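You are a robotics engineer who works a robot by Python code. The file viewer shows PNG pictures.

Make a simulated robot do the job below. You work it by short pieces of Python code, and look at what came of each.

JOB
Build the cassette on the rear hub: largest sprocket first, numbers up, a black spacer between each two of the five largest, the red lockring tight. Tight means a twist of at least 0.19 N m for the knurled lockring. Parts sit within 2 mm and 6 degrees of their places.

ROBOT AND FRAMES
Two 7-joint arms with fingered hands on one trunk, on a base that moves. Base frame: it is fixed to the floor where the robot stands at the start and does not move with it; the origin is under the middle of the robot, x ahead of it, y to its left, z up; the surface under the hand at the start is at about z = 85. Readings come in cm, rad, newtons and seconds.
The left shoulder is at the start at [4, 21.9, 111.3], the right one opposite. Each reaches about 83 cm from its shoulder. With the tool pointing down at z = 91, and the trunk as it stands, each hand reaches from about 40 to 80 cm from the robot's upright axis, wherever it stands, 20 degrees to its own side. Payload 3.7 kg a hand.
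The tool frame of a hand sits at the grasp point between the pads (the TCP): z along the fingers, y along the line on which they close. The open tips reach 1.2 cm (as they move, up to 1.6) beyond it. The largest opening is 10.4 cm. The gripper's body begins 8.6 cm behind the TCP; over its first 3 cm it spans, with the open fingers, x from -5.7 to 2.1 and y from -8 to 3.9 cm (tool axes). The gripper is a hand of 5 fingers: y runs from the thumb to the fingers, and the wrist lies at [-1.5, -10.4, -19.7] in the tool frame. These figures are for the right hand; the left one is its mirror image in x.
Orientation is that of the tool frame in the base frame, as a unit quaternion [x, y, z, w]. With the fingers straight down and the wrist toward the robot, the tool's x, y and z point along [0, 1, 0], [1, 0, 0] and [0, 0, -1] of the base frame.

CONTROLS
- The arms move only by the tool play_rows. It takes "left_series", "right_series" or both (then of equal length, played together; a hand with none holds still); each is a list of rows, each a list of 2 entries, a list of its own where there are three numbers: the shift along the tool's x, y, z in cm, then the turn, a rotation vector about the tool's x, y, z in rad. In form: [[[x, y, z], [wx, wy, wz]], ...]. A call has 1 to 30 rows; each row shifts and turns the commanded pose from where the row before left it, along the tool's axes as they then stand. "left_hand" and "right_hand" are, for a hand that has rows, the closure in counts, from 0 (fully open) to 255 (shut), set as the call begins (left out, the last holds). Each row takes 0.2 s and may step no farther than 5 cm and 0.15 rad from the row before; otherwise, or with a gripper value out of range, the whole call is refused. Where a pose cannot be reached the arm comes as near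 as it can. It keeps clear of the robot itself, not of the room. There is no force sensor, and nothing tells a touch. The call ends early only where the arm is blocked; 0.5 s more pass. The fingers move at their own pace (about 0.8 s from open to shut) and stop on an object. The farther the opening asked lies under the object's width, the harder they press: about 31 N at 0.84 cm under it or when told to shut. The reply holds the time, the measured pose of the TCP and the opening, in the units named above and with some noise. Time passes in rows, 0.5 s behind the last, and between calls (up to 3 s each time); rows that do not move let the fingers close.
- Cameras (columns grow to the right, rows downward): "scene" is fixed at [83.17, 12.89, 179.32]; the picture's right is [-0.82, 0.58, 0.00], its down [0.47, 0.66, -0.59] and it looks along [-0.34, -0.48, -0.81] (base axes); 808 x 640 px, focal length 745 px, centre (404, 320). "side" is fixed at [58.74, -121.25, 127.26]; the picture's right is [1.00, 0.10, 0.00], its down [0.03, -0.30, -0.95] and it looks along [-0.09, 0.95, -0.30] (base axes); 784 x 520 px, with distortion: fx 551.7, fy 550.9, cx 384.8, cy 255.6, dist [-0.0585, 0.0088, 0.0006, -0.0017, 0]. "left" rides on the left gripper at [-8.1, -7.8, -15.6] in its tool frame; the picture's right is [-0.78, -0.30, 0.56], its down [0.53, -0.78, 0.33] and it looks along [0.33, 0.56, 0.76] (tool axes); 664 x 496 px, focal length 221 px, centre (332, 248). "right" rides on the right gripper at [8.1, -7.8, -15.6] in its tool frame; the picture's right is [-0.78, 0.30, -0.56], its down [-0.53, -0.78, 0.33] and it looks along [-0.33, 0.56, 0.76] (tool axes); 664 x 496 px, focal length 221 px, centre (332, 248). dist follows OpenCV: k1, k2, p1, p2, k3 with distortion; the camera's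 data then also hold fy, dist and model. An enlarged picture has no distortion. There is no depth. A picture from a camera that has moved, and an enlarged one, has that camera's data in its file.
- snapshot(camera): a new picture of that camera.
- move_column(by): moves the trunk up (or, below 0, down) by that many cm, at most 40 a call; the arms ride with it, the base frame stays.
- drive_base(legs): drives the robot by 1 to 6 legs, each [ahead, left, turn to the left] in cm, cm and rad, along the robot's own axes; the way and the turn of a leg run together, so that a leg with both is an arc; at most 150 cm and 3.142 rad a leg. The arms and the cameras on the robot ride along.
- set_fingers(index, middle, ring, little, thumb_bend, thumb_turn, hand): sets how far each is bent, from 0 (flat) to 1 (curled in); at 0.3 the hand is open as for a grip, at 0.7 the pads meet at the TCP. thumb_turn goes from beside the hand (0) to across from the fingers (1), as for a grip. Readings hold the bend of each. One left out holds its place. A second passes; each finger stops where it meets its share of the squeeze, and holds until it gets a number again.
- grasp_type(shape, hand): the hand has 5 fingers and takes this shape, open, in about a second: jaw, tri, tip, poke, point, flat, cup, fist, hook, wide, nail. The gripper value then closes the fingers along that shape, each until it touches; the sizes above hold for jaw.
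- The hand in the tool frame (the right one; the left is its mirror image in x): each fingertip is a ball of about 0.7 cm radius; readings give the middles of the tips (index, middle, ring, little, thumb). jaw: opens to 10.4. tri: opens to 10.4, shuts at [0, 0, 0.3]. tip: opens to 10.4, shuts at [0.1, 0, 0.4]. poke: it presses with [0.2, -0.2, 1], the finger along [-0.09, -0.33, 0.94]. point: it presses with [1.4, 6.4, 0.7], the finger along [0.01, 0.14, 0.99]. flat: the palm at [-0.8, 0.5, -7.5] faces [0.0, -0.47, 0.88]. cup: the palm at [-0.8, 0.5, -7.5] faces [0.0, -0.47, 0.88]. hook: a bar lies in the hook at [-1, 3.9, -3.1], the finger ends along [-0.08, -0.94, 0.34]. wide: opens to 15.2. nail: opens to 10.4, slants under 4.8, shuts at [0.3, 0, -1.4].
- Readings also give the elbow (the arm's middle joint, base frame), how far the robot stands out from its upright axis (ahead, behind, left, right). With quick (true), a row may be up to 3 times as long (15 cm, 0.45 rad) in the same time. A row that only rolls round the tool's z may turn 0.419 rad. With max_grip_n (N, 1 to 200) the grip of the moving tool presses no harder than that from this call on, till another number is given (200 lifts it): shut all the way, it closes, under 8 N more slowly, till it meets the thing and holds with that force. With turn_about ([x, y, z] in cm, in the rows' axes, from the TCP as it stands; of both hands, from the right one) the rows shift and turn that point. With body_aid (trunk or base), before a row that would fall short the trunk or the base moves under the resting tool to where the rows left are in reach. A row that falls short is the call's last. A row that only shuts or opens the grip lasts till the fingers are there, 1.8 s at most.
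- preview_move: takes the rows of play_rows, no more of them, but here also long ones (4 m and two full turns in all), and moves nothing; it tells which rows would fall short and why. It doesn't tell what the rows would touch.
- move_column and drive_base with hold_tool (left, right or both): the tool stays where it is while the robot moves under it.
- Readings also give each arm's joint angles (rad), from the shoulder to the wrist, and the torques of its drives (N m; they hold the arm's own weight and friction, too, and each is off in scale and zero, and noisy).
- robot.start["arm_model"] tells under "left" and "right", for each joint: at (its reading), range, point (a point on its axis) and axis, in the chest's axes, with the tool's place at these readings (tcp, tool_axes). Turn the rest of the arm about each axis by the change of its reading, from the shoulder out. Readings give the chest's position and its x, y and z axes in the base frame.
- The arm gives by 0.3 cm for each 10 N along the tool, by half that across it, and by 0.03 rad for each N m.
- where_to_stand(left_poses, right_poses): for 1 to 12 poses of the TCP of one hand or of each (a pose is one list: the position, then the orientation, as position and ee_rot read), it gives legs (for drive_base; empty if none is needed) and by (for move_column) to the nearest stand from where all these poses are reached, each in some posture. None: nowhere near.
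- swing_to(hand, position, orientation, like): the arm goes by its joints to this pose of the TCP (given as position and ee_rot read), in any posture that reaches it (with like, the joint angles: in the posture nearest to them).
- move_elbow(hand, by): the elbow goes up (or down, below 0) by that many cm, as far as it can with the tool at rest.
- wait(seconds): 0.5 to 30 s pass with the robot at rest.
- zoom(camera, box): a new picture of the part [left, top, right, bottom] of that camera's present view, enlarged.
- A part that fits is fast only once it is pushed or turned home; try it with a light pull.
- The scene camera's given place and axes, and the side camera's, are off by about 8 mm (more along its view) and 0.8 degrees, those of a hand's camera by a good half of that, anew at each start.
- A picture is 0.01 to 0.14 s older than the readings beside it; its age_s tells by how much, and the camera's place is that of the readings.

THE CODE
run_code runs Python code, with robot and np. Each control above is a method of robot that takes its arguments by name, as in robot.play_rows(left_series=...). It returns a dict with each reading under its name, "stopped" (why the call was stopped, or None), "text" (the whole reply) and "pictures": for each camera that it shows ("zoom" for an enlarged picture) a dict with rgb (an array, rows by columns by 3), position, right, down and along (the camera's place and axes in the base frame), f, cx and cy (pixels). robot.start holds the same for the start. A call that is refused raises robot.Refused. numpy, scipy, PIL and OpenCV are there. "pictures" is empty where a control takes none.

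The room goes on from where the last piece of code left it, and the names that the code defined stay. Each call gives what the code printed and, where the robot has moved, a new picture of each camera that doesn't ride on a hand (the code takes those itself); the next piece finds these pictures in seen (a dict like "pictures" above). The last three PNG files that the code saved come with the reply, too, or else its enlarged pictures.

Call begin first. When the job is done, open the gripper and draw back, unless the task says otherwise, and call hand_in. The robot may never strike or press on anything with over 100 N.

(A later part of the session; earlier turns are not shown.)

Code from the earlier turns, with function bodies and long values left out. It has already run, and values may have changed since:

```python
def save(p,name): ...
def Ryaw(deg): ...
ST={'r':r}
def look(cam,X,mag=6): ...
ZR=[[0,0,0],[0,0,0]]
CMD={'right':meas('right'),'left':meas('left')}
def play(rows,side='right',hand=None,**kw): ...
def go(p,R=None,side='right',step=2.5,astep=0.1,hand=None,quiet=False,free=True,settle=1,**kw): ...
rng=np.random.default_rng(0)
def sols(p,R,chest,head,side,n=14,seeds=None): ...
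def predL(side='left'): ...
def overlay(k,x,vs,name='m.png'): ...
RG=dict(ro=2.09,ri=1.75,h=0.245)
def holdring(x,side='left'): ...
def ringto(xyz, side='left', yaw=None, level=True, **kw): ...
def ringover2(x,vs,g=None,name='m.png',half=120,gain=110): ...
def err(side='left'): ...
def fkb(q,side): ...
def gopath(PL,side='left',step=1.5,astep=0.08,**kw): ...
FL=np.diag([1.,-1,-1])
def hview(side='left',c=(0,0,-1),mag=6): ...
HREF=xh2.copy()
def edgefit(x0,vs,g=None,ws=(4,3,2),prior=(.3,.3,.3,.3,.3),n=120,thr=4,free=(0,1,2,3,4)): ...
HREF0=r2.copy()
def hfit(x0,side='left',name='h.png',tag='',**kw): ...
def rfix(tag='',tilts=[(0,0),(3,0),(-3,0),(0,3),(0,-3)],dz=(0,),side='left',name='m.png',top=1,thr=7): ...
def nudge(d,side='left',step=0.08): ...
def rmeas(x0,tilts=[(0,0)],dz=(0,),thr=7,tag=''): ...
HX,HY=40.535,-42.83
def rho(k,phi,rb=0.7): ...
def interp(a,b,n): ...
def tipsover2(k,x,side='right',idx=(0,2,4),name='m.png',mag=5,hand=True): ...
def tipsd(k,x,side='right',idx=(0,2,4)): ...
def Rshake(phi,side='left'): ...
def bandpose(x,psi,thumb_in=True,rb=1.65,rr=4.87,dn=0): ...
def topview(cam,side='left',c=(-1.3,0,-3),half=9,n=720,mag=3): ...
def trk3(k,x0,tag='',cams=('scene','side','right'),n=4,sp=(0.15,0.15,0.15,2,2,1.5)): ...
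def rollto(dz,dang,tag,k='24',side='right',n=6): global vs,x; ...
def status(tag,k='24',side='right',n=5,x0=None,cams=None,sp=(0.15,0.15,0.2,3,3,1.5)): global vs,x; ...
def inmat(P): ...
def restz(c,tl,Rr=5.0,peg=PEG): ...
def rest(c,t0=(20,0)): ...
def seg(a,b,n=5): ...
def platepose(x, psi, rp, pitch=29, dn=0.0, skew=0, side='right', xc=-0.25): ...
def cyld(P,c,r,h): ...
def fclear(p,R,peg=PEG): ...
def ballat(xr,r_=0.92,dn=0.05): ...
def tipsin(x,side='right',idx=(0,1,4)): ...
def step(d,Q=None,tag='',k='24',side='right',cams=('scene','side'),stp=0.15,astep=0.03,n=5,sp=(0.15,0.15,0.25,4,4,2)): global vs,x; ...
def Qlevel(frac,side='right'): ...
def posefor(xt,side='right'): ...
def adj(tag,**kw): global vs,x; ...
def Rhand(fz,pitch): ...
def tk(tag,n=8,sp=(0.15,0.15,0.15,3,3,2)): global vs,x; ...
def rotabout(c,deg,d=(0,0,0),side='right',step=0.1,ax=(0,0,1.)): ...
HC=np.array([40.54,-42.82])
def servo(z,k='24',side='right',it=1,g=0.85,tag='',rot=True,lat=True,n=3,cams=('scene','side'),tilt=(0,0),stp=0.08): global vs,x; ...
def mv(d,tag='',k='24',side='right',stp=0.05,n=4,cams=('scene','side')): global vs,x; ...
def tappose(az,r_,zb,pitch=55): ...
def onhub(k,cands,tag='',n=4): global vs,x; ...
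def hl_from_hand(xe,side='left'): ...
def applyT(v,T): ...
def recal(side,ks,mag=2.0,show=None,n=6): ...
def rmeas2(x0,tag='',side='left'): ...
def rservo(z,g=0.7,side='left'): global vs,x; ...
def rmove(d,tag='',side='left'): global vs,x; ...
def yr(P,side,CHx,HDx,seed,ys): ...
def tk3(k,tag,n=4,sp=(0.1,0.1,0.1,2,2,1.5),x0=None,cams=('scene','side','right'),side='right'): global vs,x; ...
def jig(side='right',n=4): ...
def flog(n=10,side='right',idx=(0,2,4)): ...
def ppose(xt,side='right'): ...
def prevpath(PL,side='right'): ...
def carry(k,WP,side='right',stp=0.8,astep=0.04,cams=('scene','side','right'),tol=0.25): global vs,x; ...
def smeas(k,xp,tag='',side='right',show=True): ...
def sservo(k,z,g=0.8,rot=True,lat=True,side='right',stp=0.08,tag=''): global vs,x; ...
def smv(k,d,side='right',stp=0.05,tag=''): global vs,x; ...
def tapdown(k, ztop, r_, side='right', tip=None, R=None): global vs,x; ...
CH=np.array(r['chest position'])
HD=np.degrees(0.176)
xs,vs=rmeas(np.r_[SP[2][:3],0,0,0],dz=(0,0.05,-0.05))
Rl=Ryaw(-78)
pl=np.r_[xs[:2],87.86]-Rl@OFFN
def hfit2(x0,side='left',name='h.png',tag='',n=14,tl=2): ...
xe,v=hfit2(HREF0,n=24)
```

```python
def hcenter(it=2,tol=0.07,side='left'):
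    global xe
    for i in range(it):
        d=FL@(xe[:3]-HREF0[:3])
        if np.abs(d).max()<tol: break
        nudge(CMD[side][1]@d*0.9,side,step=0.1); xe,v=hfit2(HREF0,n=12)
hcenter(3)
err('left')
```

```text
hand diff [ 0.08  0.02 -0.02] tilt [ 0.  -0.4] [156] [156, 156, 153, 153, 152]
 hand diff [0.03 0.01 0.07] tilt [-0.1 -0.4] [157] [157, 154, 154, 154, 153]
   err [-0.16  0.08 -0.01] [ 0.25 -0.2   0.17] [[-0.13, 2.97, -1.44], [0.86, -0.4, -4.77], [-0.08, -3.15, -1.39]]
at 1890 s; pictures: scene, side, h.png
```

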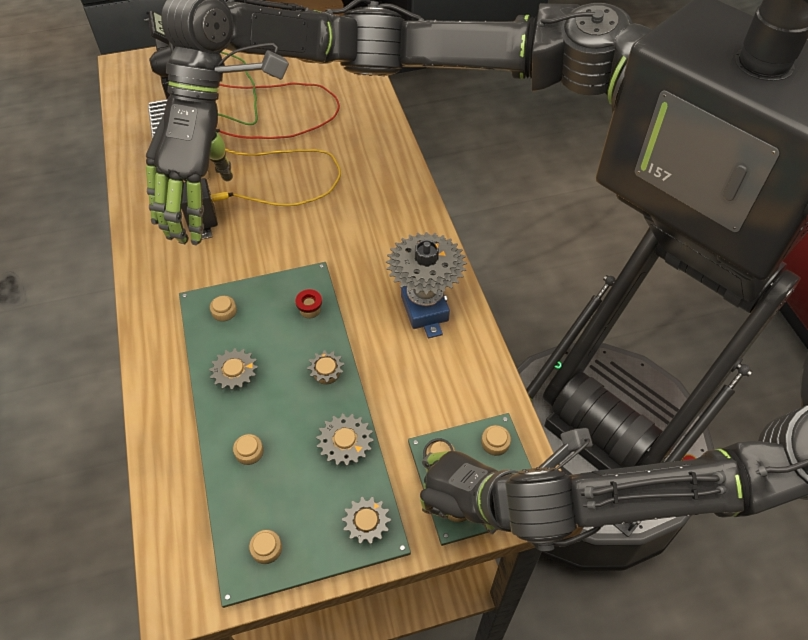

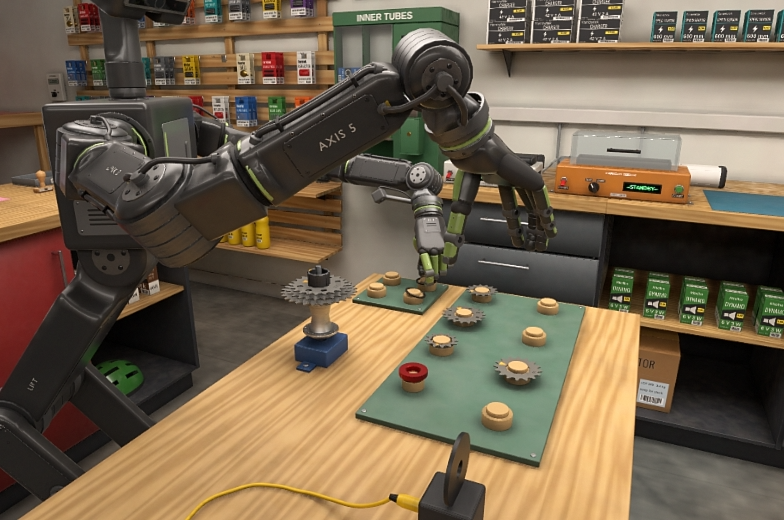

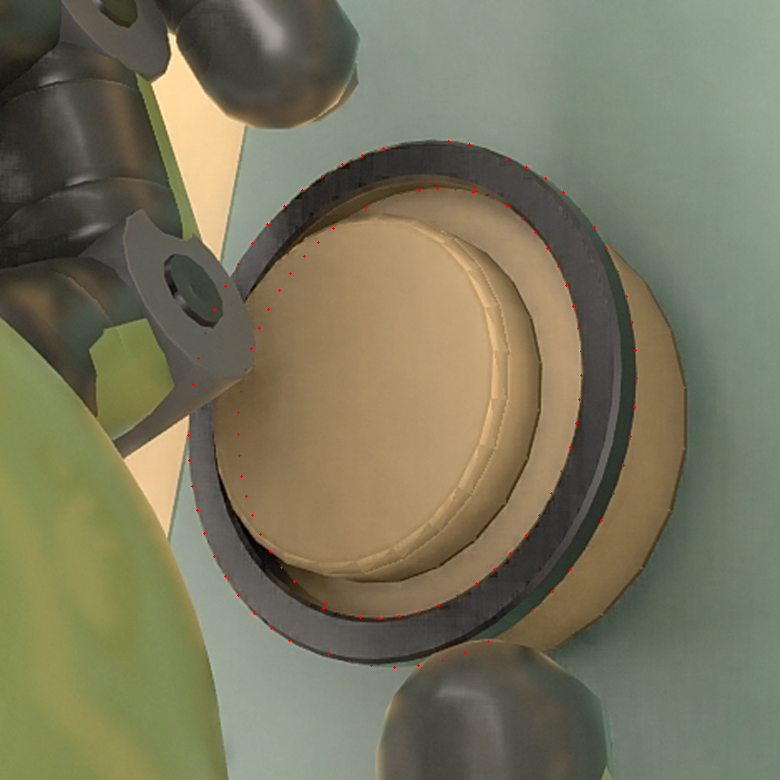

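```python
nudge([0,0,-0.04],'left')
r=play([ZR]*6,'left',255,max_grip_n=5); print(r['left_width'],r['left_fingertips'])
xe,v=hfit2(HREF0,tag='closed',n=10)
nudge([0,0,0.3],'left',step=0.15); xe,v=hfit2(xe,tag='0.3',n=10,tl=4)
nudge([0,0,0.7],'left',step=0.2); xe,v=hfit2(xe,tag='1.0',n=10,tl=4); print(ST['r']['left_width'])
```

```text
3.46 [[-0.14, 2.44, -1.36], [0.88, -0.31, -5.75], [2.54, -0.5, -6.31], [3.62, -0.62, -6.87], [-0.19, -2.72, -1.45]]
closed hand diff [ 0.04 -0.06  0.08] tilt [-0.1 -0.5] [144] [144, 142, 141, 140, 140]
0.3 hand diff [ 0.04 -0.06  0.09] tilt [ 0.  -0.8] [152] [152, 151, 150, 149, 147]
1.0 hand diff [ 0.04 -0.07  0.09] tilt [-0.2 -0.9] [160] [160, 157, 157, 156, 156]
3.43
at 1895 s; pictures: scene, side, h.png
```

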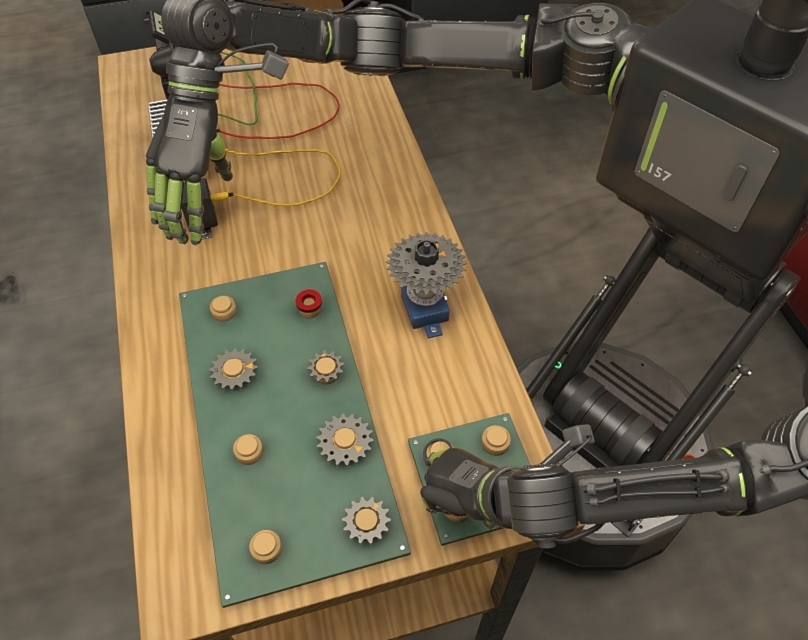

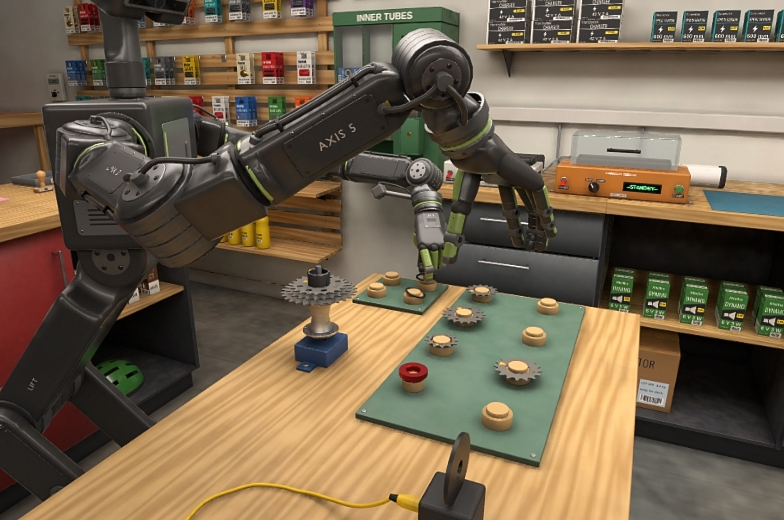

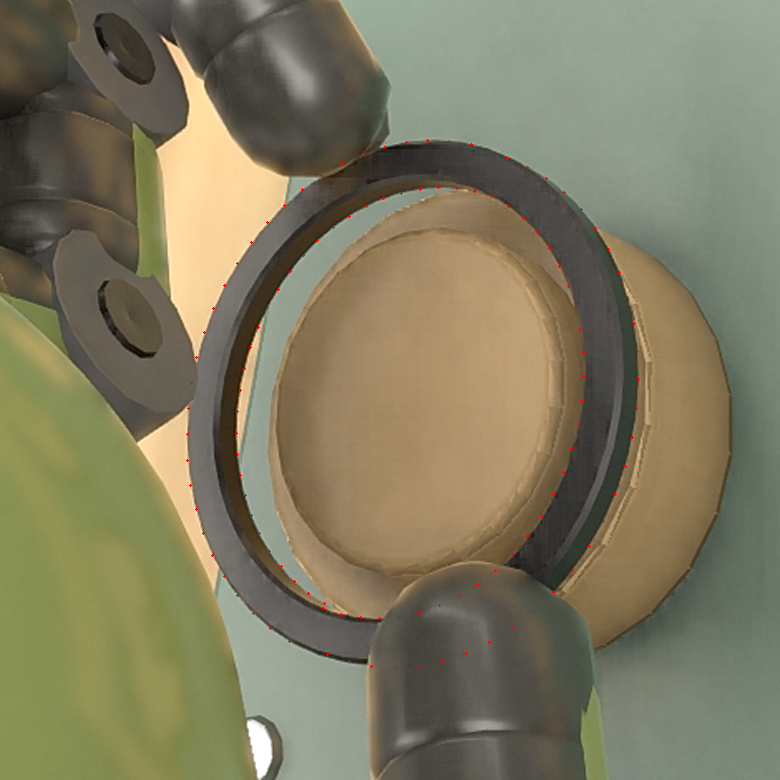

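```python
nudge([0,0,2],'left',step=0.5)
PLc=[([52,-22,95],Ryaw(-58)),([48.5,-36,101.5],Ryaw(-42))]
print(prevpath(PLc+[([HX,HY,101.0],Ryaw(-40)),([HX,HY,97.5],Ryaw(-40))],'left'))
gopath(PLc,'left',step=1.2,astep=0.05)
xe,v=hfit2(xe,tag='carried',n=10,tl=3); hl_from_hand(xe)
ringto([HX,HY,102.0],yaw=-40,step=0.7)
xe,v=hfit2(xe,tag='over hub',n=10,tl=3); hl_from_hand(xe)
x,vs=rfix('over',dz=(0,0.15,-0.15))
```

```text
every row is in reach
left fingertips at the last pose, as now bent (base frame): [[42.2, -44.6, 98.7], [40.9, -42.0, 103.1], [41.7, -40.7, 103.7], [42.4, -39.7, 104.3], [38.3, -41.3, 98.8]]
q [1.614, 0.005, -1.491, 1.51, 1.223, -1.126, 0.67] [32.41, 0.43, 118.86] [1.32, -26.1, 117.2]
   err [ 0.03 -0.01 -0.04] [ 0.07  0.03 -0.14] [[-0.14, 2.44, -1.36], [0.88, -0.31, -5.75], [-0.34, -2.75, -1.52]]
carried hand diff [-0.02 -0.03  0.09] tilt [ 0.7 -0.7] [171] [171, 169, 168, 168, 166]
over hub hand diff [-0.   -0.07  0.06] tilt [-1.1 -0.8] [161] [161, 160, 156, 154, 153]
over pred [ 40.51 -42.79 101.96  -1.05  -1.46]     [46, 83] [ 40.64 -42.73 101.7   -1.06  -0.76]
at 1906 s; pictures: scene, side, h.png, m.png
```

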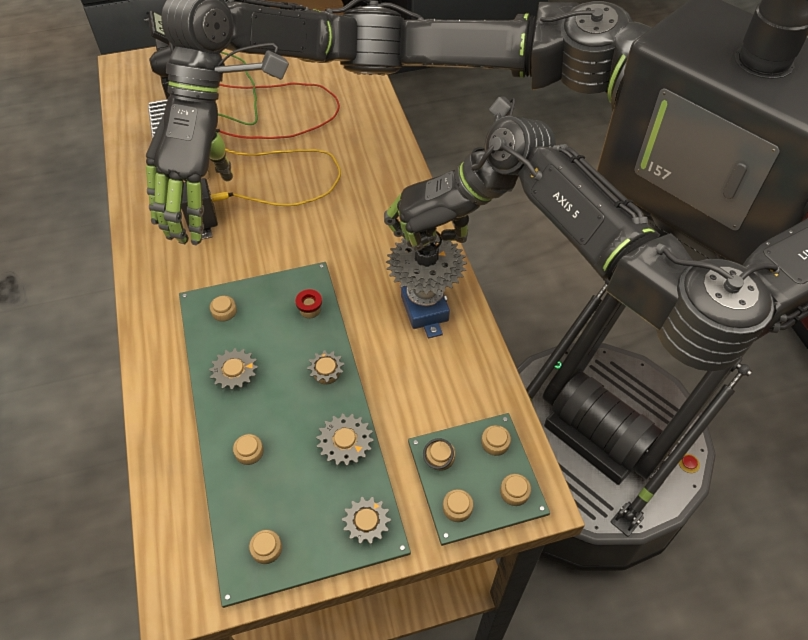

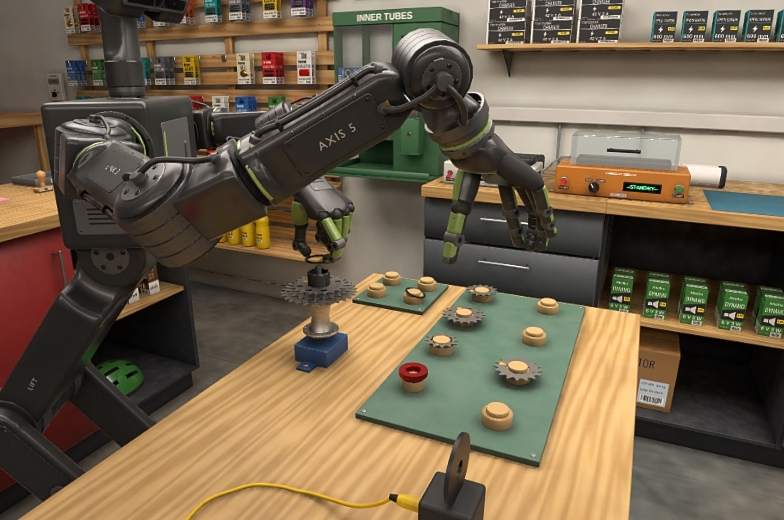

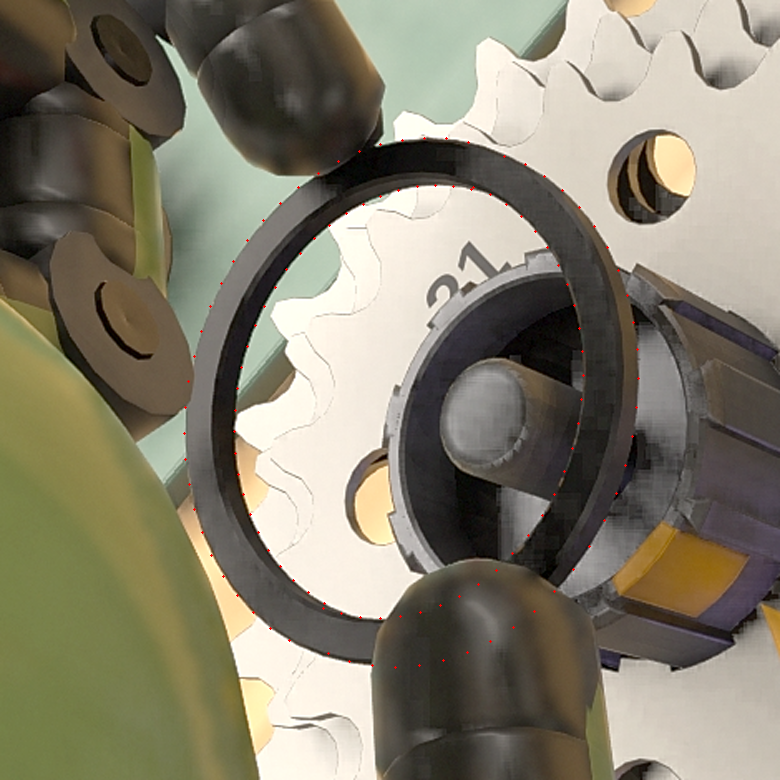

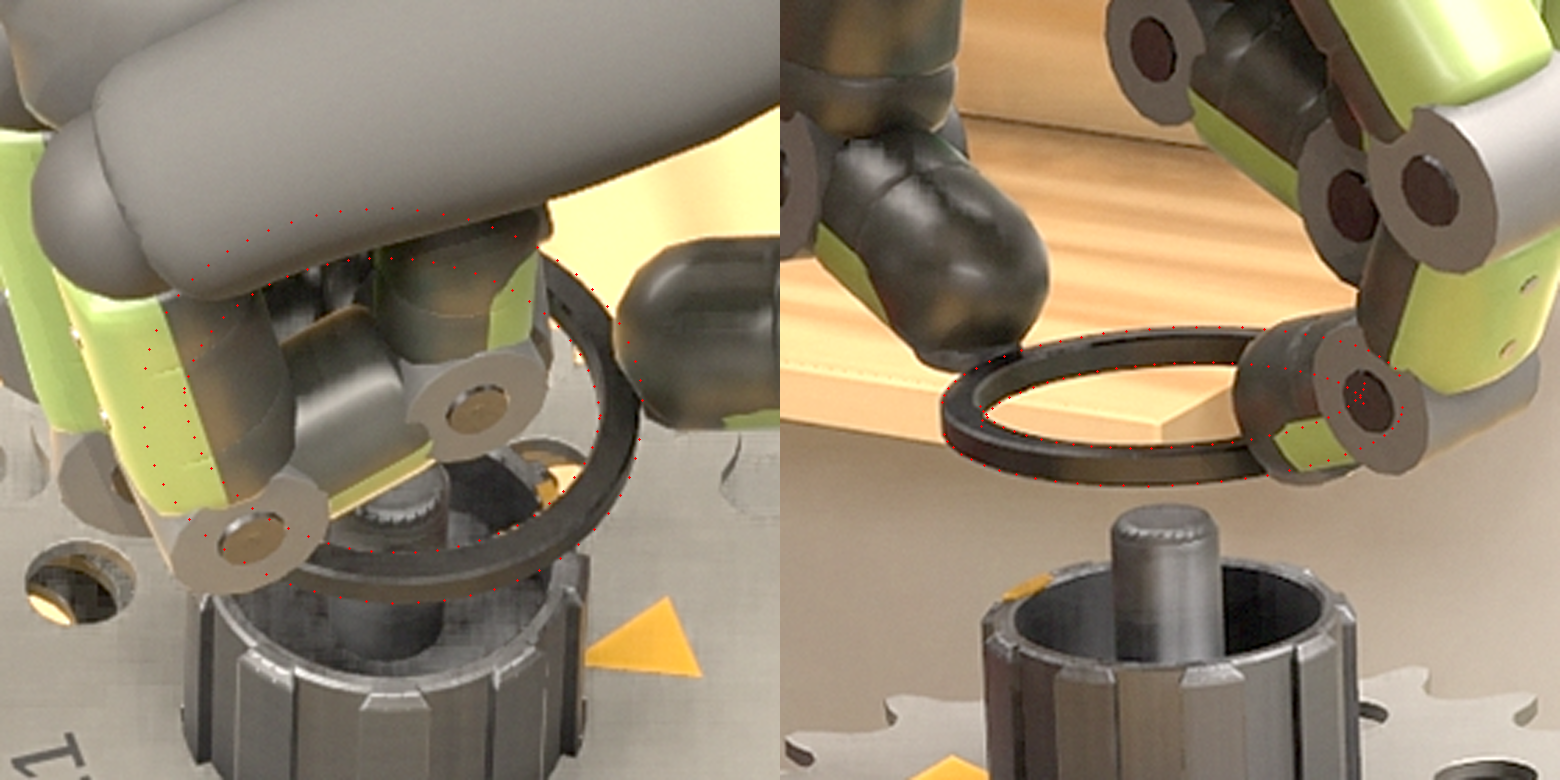

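```python
holdring(x)
ringto([HX,HY,100.3],step=0.3,free=False,settle=2)
xp=predL('left'); xp[5]=0
x,vs=rmeas2(xp,'100.3')
rservo(100.05); rservo(99.98)
ringover2(x,vs,half=235,gain=170)
```

```text
100.3 off [ 0.022 -0.001] z 100.26 tilt [-0.3 -0.2] [141, 112]
100.05 off [0.19  0.034] z 100.09 tilt [1.5 0.8] [138, 117]
99.98 off [0.05  0.021] z 100.04 tilt [1.5 0.8] [141, 116]
at 1910 s; pictures: scene, side, m.png
```

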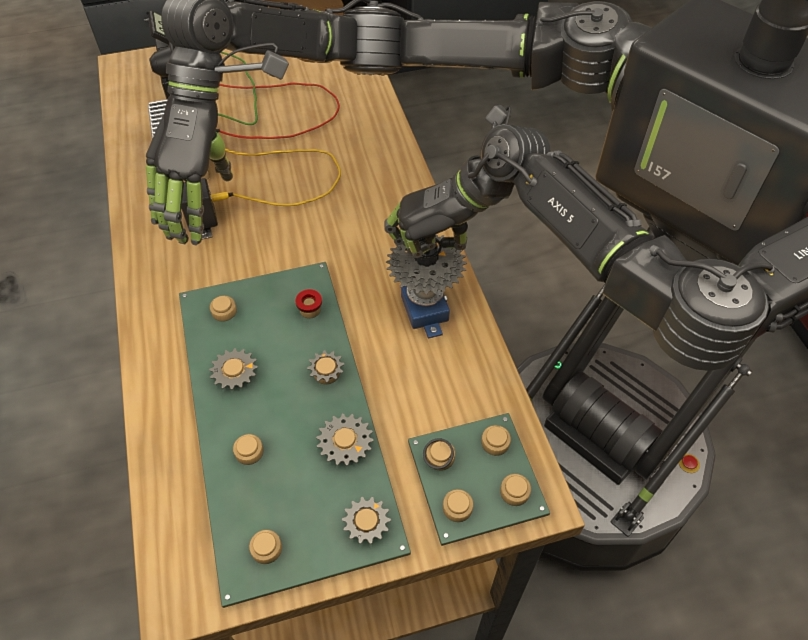

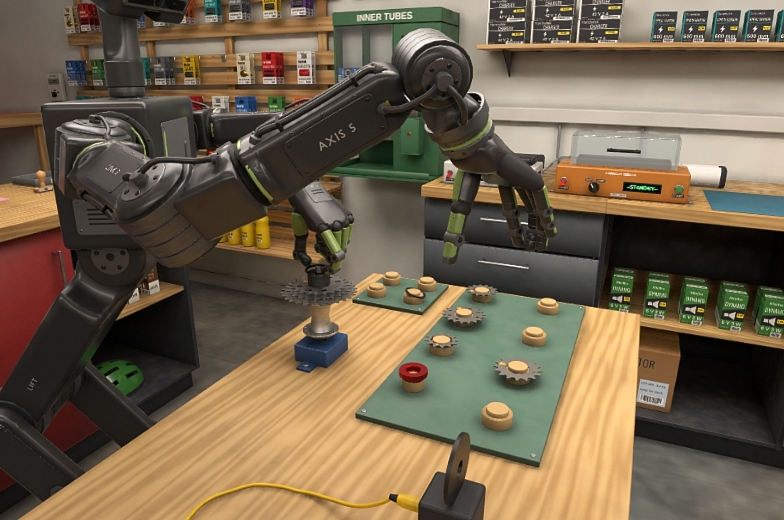

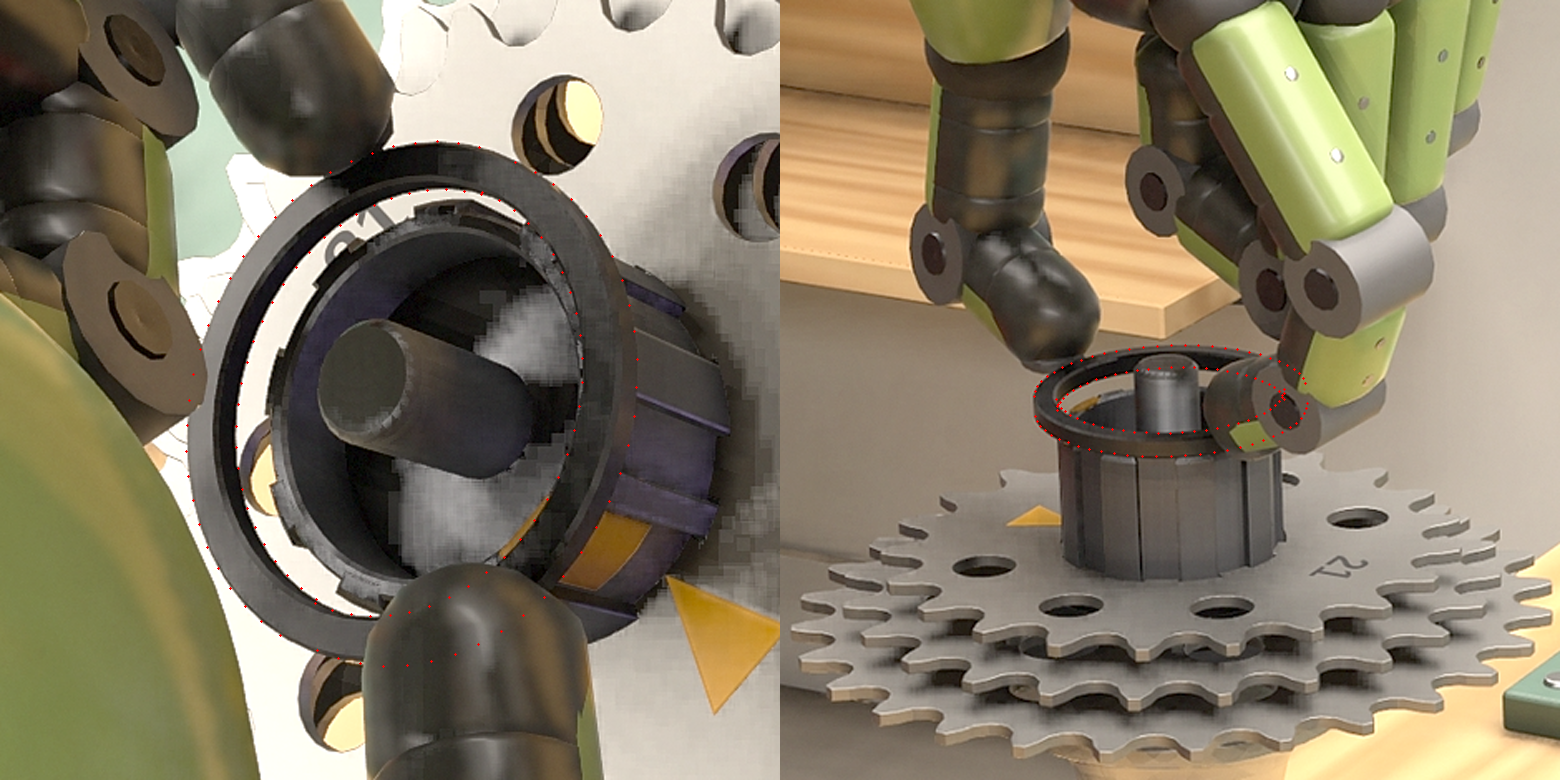

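```python
rservo(99.94)
for i in range(3):
    if np.hypot(x[0]-HX,x[1]-HY)<0.035: break
    rservo(99.93,g=0.6)
rservo(99.78,g=0.5); rservo(99.62,g=0.5)
ringover2(x,vs,half=235,gain=170)
```

```text
99.94 off [-0.034  0.018] z 99.90 tilt [1.3 1.1] [140, 110]
99.93 off [-0.032  0.021] z 99.90 tilt [1.2 1.1] [129, 116]
99.93 off [-0.038  0.015] z 99.90 tilt [1.3 1.1] [120, 112]
99.93 off [-0.033  0.014] z 99.90 tilt [1.3 1. ] [132, 116]
99.78 off [ 0.012 -0.071] z 99.87 tilt [1.2 1. ] [127, 113]
99.62 off [-0.026 -0.04 ] z 99.61 tilt [ 5.6 -2.8] [107, 114]
at 1915 s; pictures: scene, side, m.png
```

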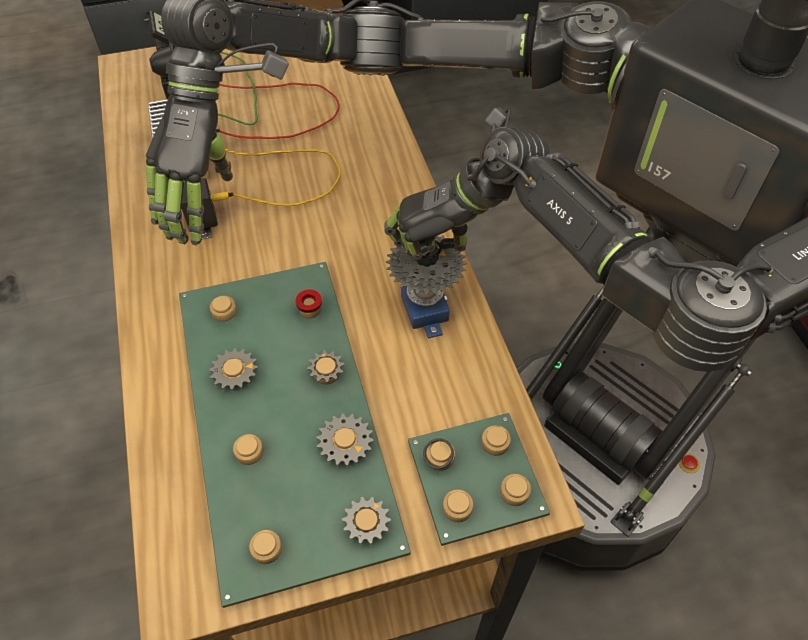

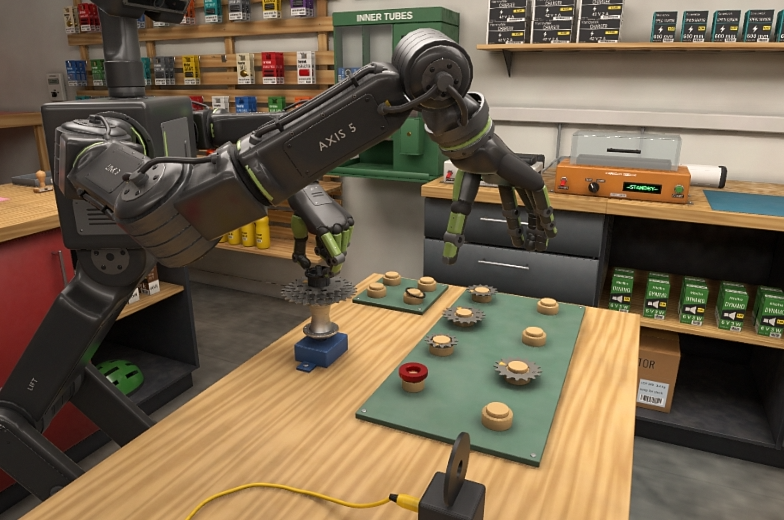

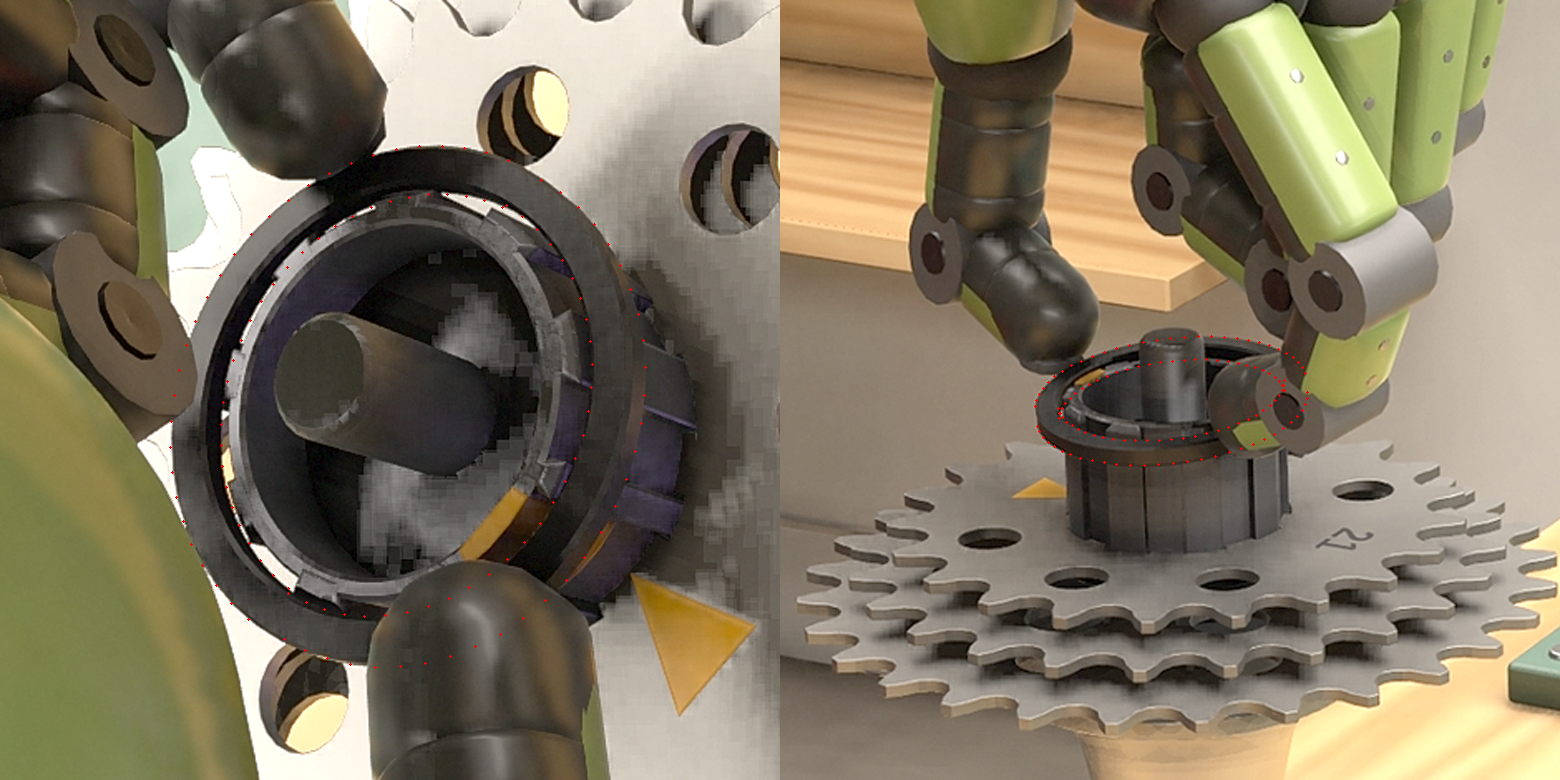

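```python
rmove([0.035,0.06,0],'side')
ringover2(x,vs,half=235,gain=170)
```

```text
side off [-0.005  0.02 ] z 99.58 tilt [ 3.6 -0.9] [100, 93]
at 1916 s; pictures: scene, side, m.png
```

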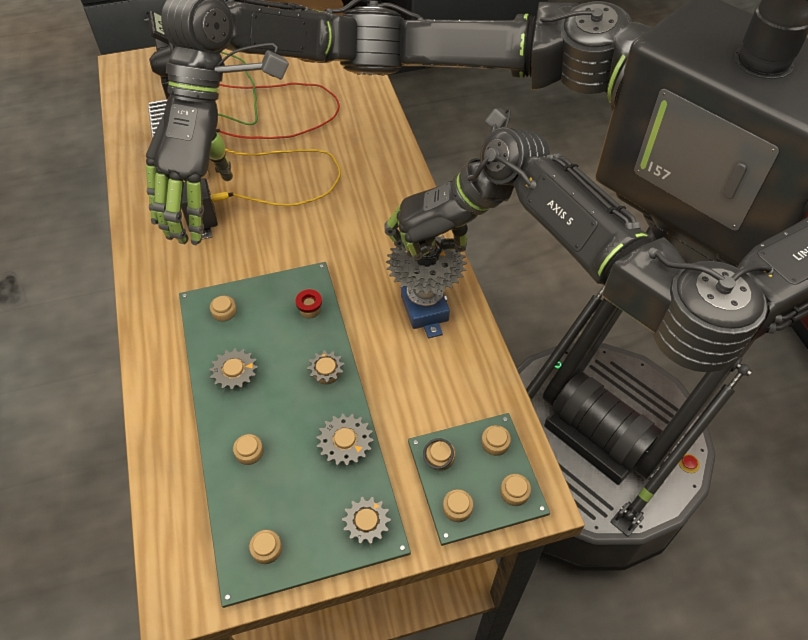

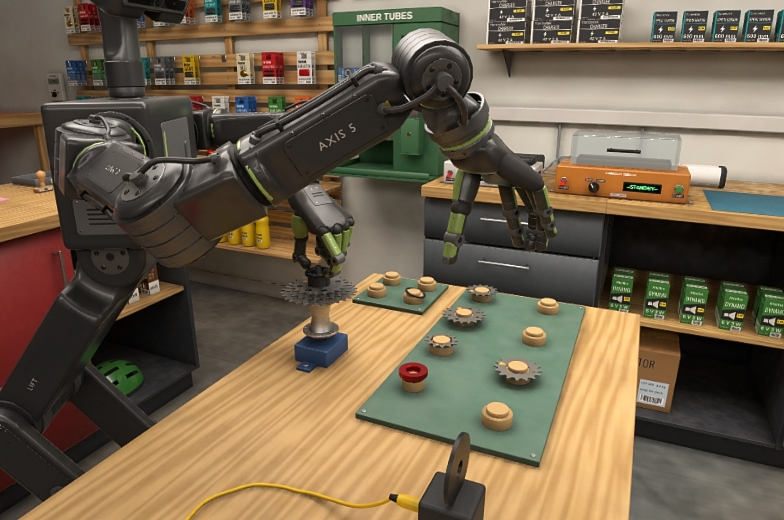

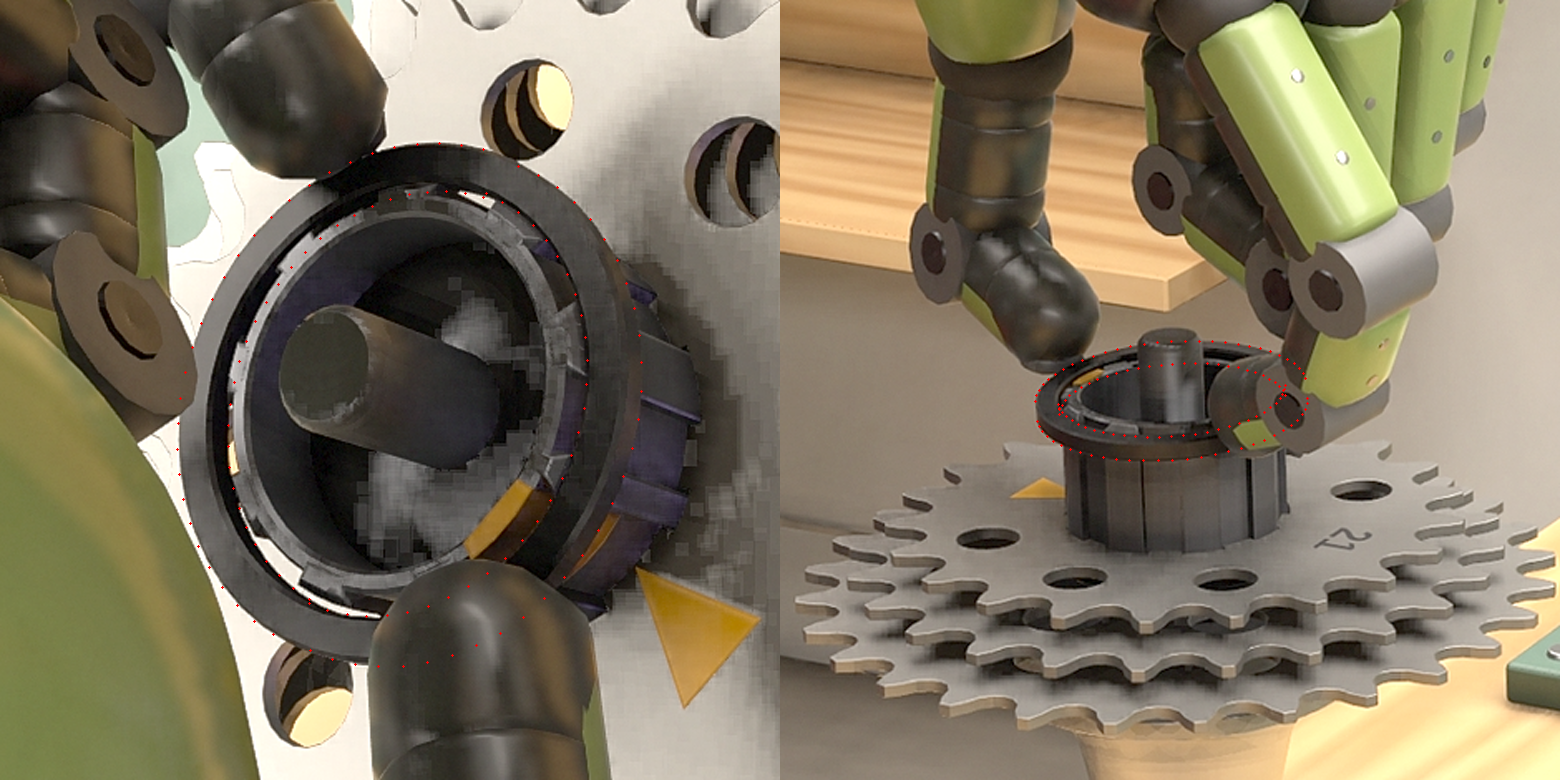

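```python
for i in range(5):
    d=rmove([0,0,-0.16],'down')
    if d>0.1 or np.hypot(*x[3:5])>8: print('stalled'); break
ringover2(x,vs,half=235,gain=170)
```

```text
down off [-0.     0.042] z 99.41 tilt [-1.3  1.2] [95, 71]
down off [-0.015  0.026] z 99.30 tilt [-1.   0.1] [93, 70]
down off [-0.026  0.026] z 99.10 tilt [-0.8 -0.7] [104, 66]
down off [-0.017  0.028] z 98.99 tilt [-0.3 -0.8] [100, 67]
down off [-0.023  0.03 ] z 98.79 tilt [ 2.9 -2.8] [97, 71]
at 1924 s; pictures: scene, side, m.png
```

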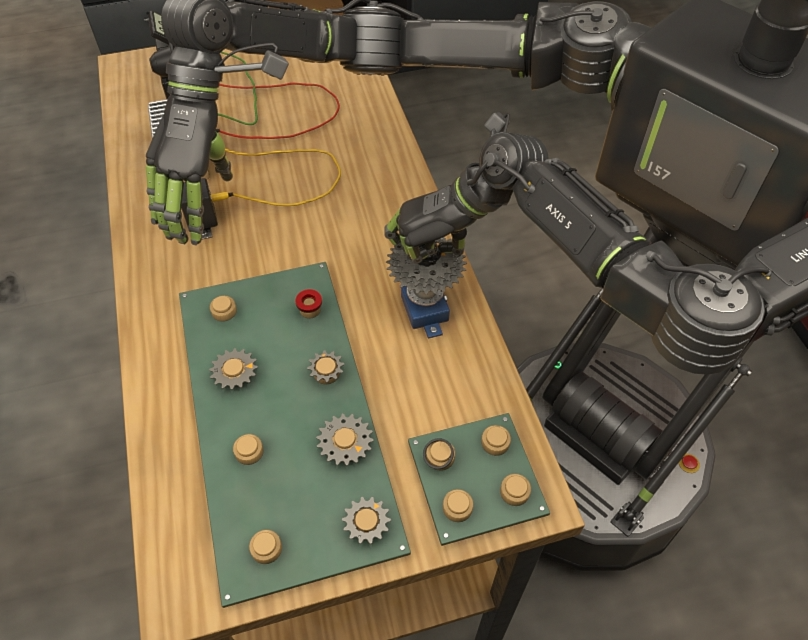

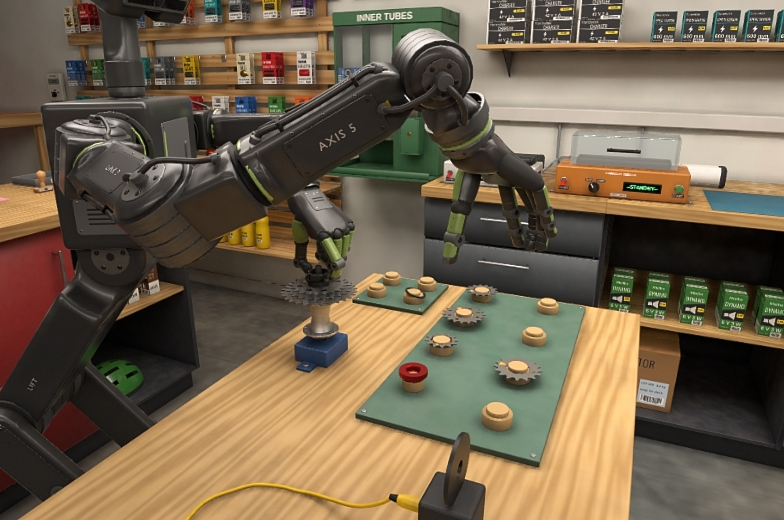

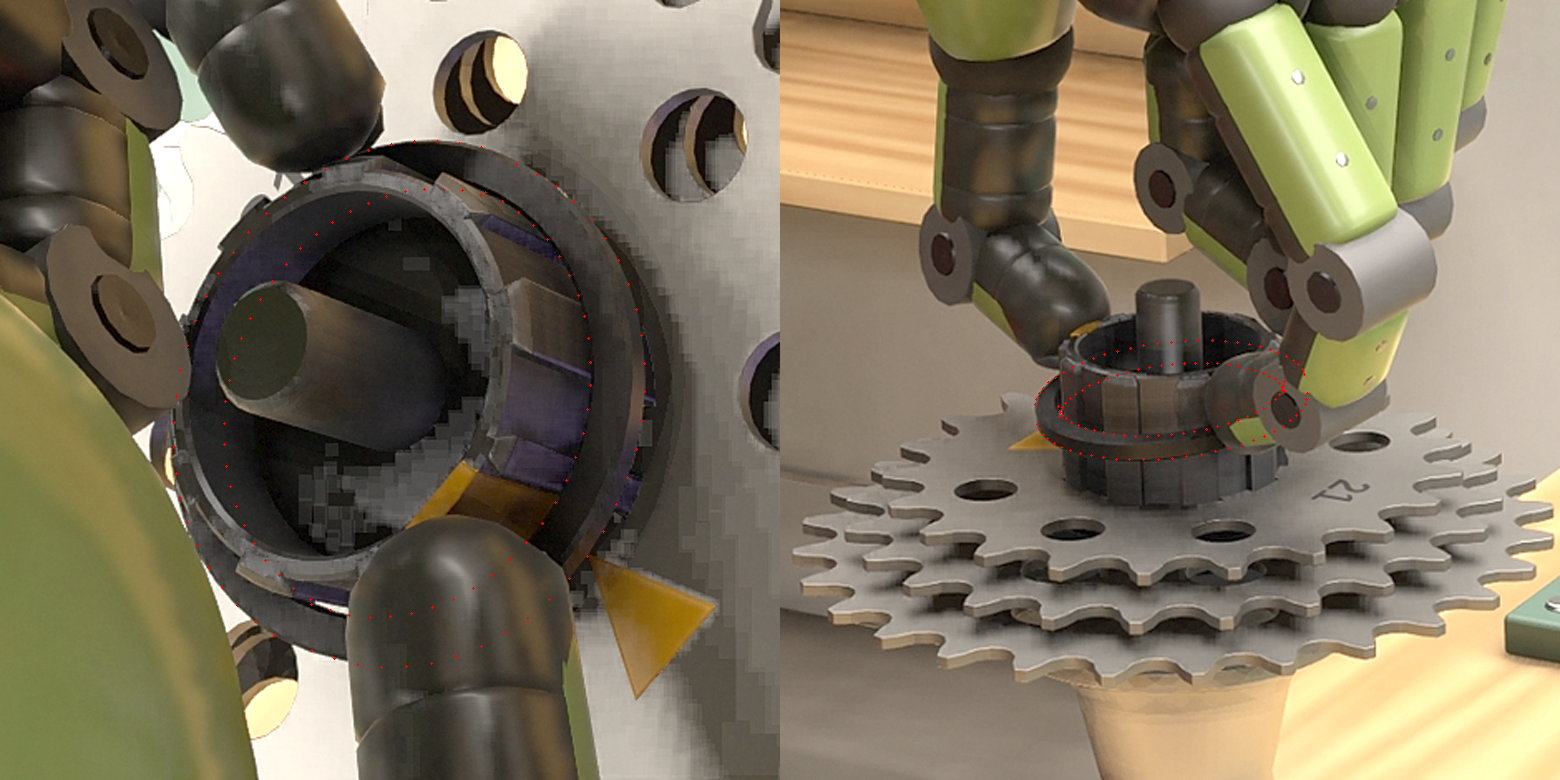

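```python
r=play([ZR]*4,'left',138); print(r['left_width'])
nudge([0,0,4],'left',step=0.5)
x,vs=rmeas2(np.r_[HX,HY,97.85,0,0,0],'seated')
gopath([([48,-32,105],Ryaw(-42))],'left',step=1.5)
x,vs=rmeas(np.r_[HX,HY,97.85,0,0,0],dz=(0,0.1,-0.1),tag='fixed')
ringover2(x,vs,half=200,gain=170)
```

```text
4.8
seated off [ 0.021 -0.007] z 97.86 tilt [0.5 0.3] [93, 100]
q [1.716, 0.127, -1.492, 1.599, 1.342, -1.131, 0.651] [31.28, 3.79, 121.84] [1.36, -25.97, 117.14]
   err [ 0.13  0.06 -0.01] [0.11 0.14 0.29] [[-0.11, 3.1, -1.36], [0.84, -0.39, -4.82], [-0.1, -3.12, -1.4]]
fixed off [-0.03   0.166] z 97.79 tilt [0.8 0.2] [6, 65]
at 1932 s; pictures: scene, side, m.png
```

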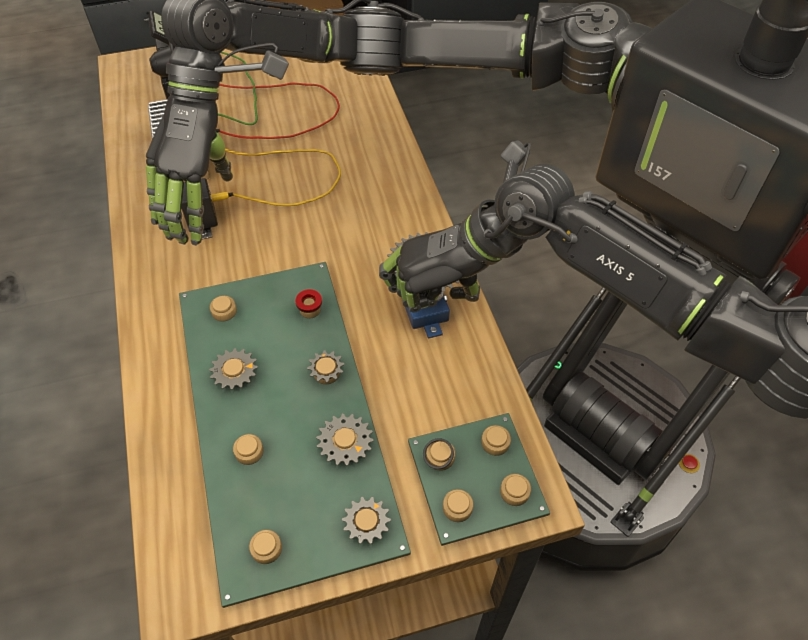

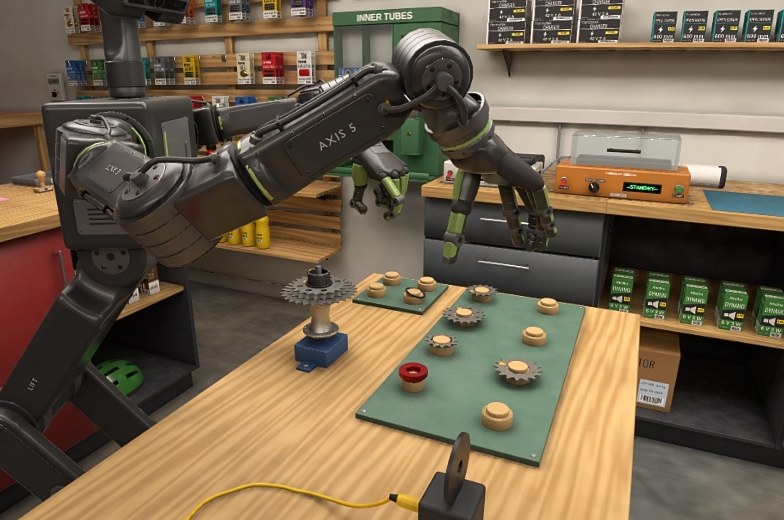

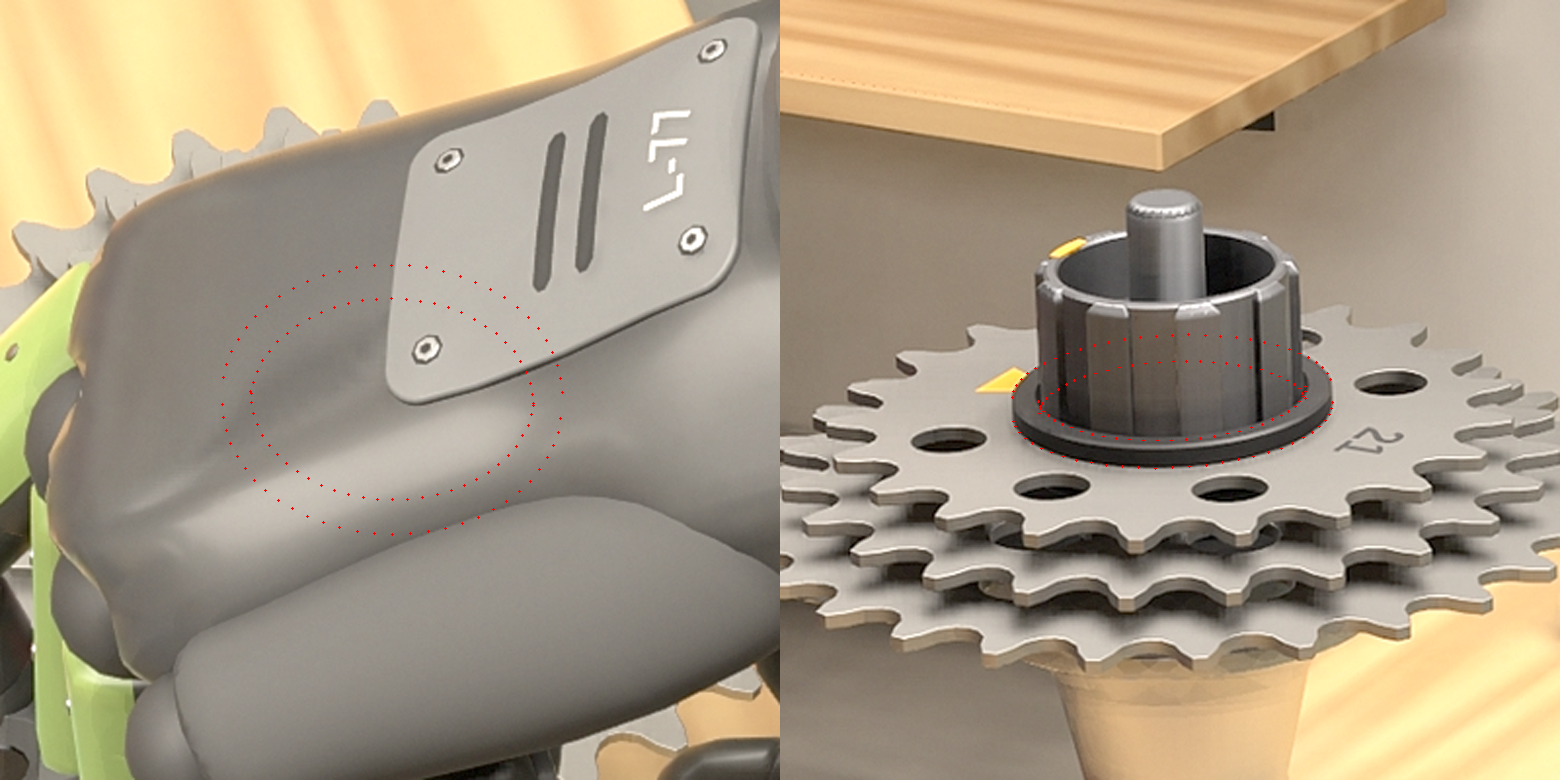

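```python
gopath([([44,-12,111],Ryaw(-20))],'left',step=2.0)
x18,vs=trk3('18',[63.60,-29.73,87.72,0,0,101.7],'18',cams=('scene','side'))
q0=np.array(ST['r']['right_joint angles'])
for nm,pp,ys in (('18',x18[:2],(0,20,35,50,65)),('16',(70.735,-48.6),(20,40,55,70,85)),('14',(67.55,-18.44),(0,30,60,80,100)),('12',(59.65,-41.03),(20,50,80,110,130,150)),('lock',(55.5,-52.3),(20,50,80,110,130))):
    print(nm,[(y_,[round(float(a[0]),2) for a in sols(np.r_[pp,87.7],Ryaw(y_),CH,HD,'right',n=0,seeds=[q0])[:1]]) for y_ in ys])
print('hub',[(y_,[round(float(a[0]),2) for a in sols(np.r_[HC,99],Ryaw(y_),CH,HD,'right',n=0,seeds=[np.array([0.82,1.75,-0.91,2.08,2.22,-1.15,-1.23])])[:1]]) for y_ in (30,45,60,75,90,105,120,135)])
overlay('18',x18,vs)
```

```text
q [1.847, 0.681, -1.421, 2.004, 1.422, -1.335, 0.862] [22.34, 19.04, 124.51] [1.27, -25.9, 116.96]
   err [ 0.19 -0.04 -0.04] [-0.09  0.13  0.03] [[-0.11, 3.1, -1.36], [0.84, -0.39, -4.82], [-0.1, -3.12, -1.4]]
18 [ 63.59 -29.74  87.73   0.15   0.03 101.71] sc 863
18 [(0, [0.63]), (20, [0.83]), (35, [0.93]), (50, [0.95]), (65, [0.89])]
16 [(20, [1.02]), (40, [0.87]), (55, [0.62]), (70, []), (85, [])]
14 [(0, [0.49]), (30, [0.59]), (60, [0.54]), (80, []), (100, [])]
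12 [(20, [0.78]), (50, [0.96]), (80, [0.72]), (110, [0.38]), (130, [0.18]), (150, [])]
lock [(20, [0.67]), (50, [0.88]), (80, [0.7]), (110, [0.32]), (130, [0.12])]
hub [(30, []), (45, [0.11]), (60, [0.2]), (75, [0.31]), (90, [0.41]), (105, [0.51]), (120, [0.37]), (135, [0.2])]
at 1935 s; pictures: scene, side, m.png
```

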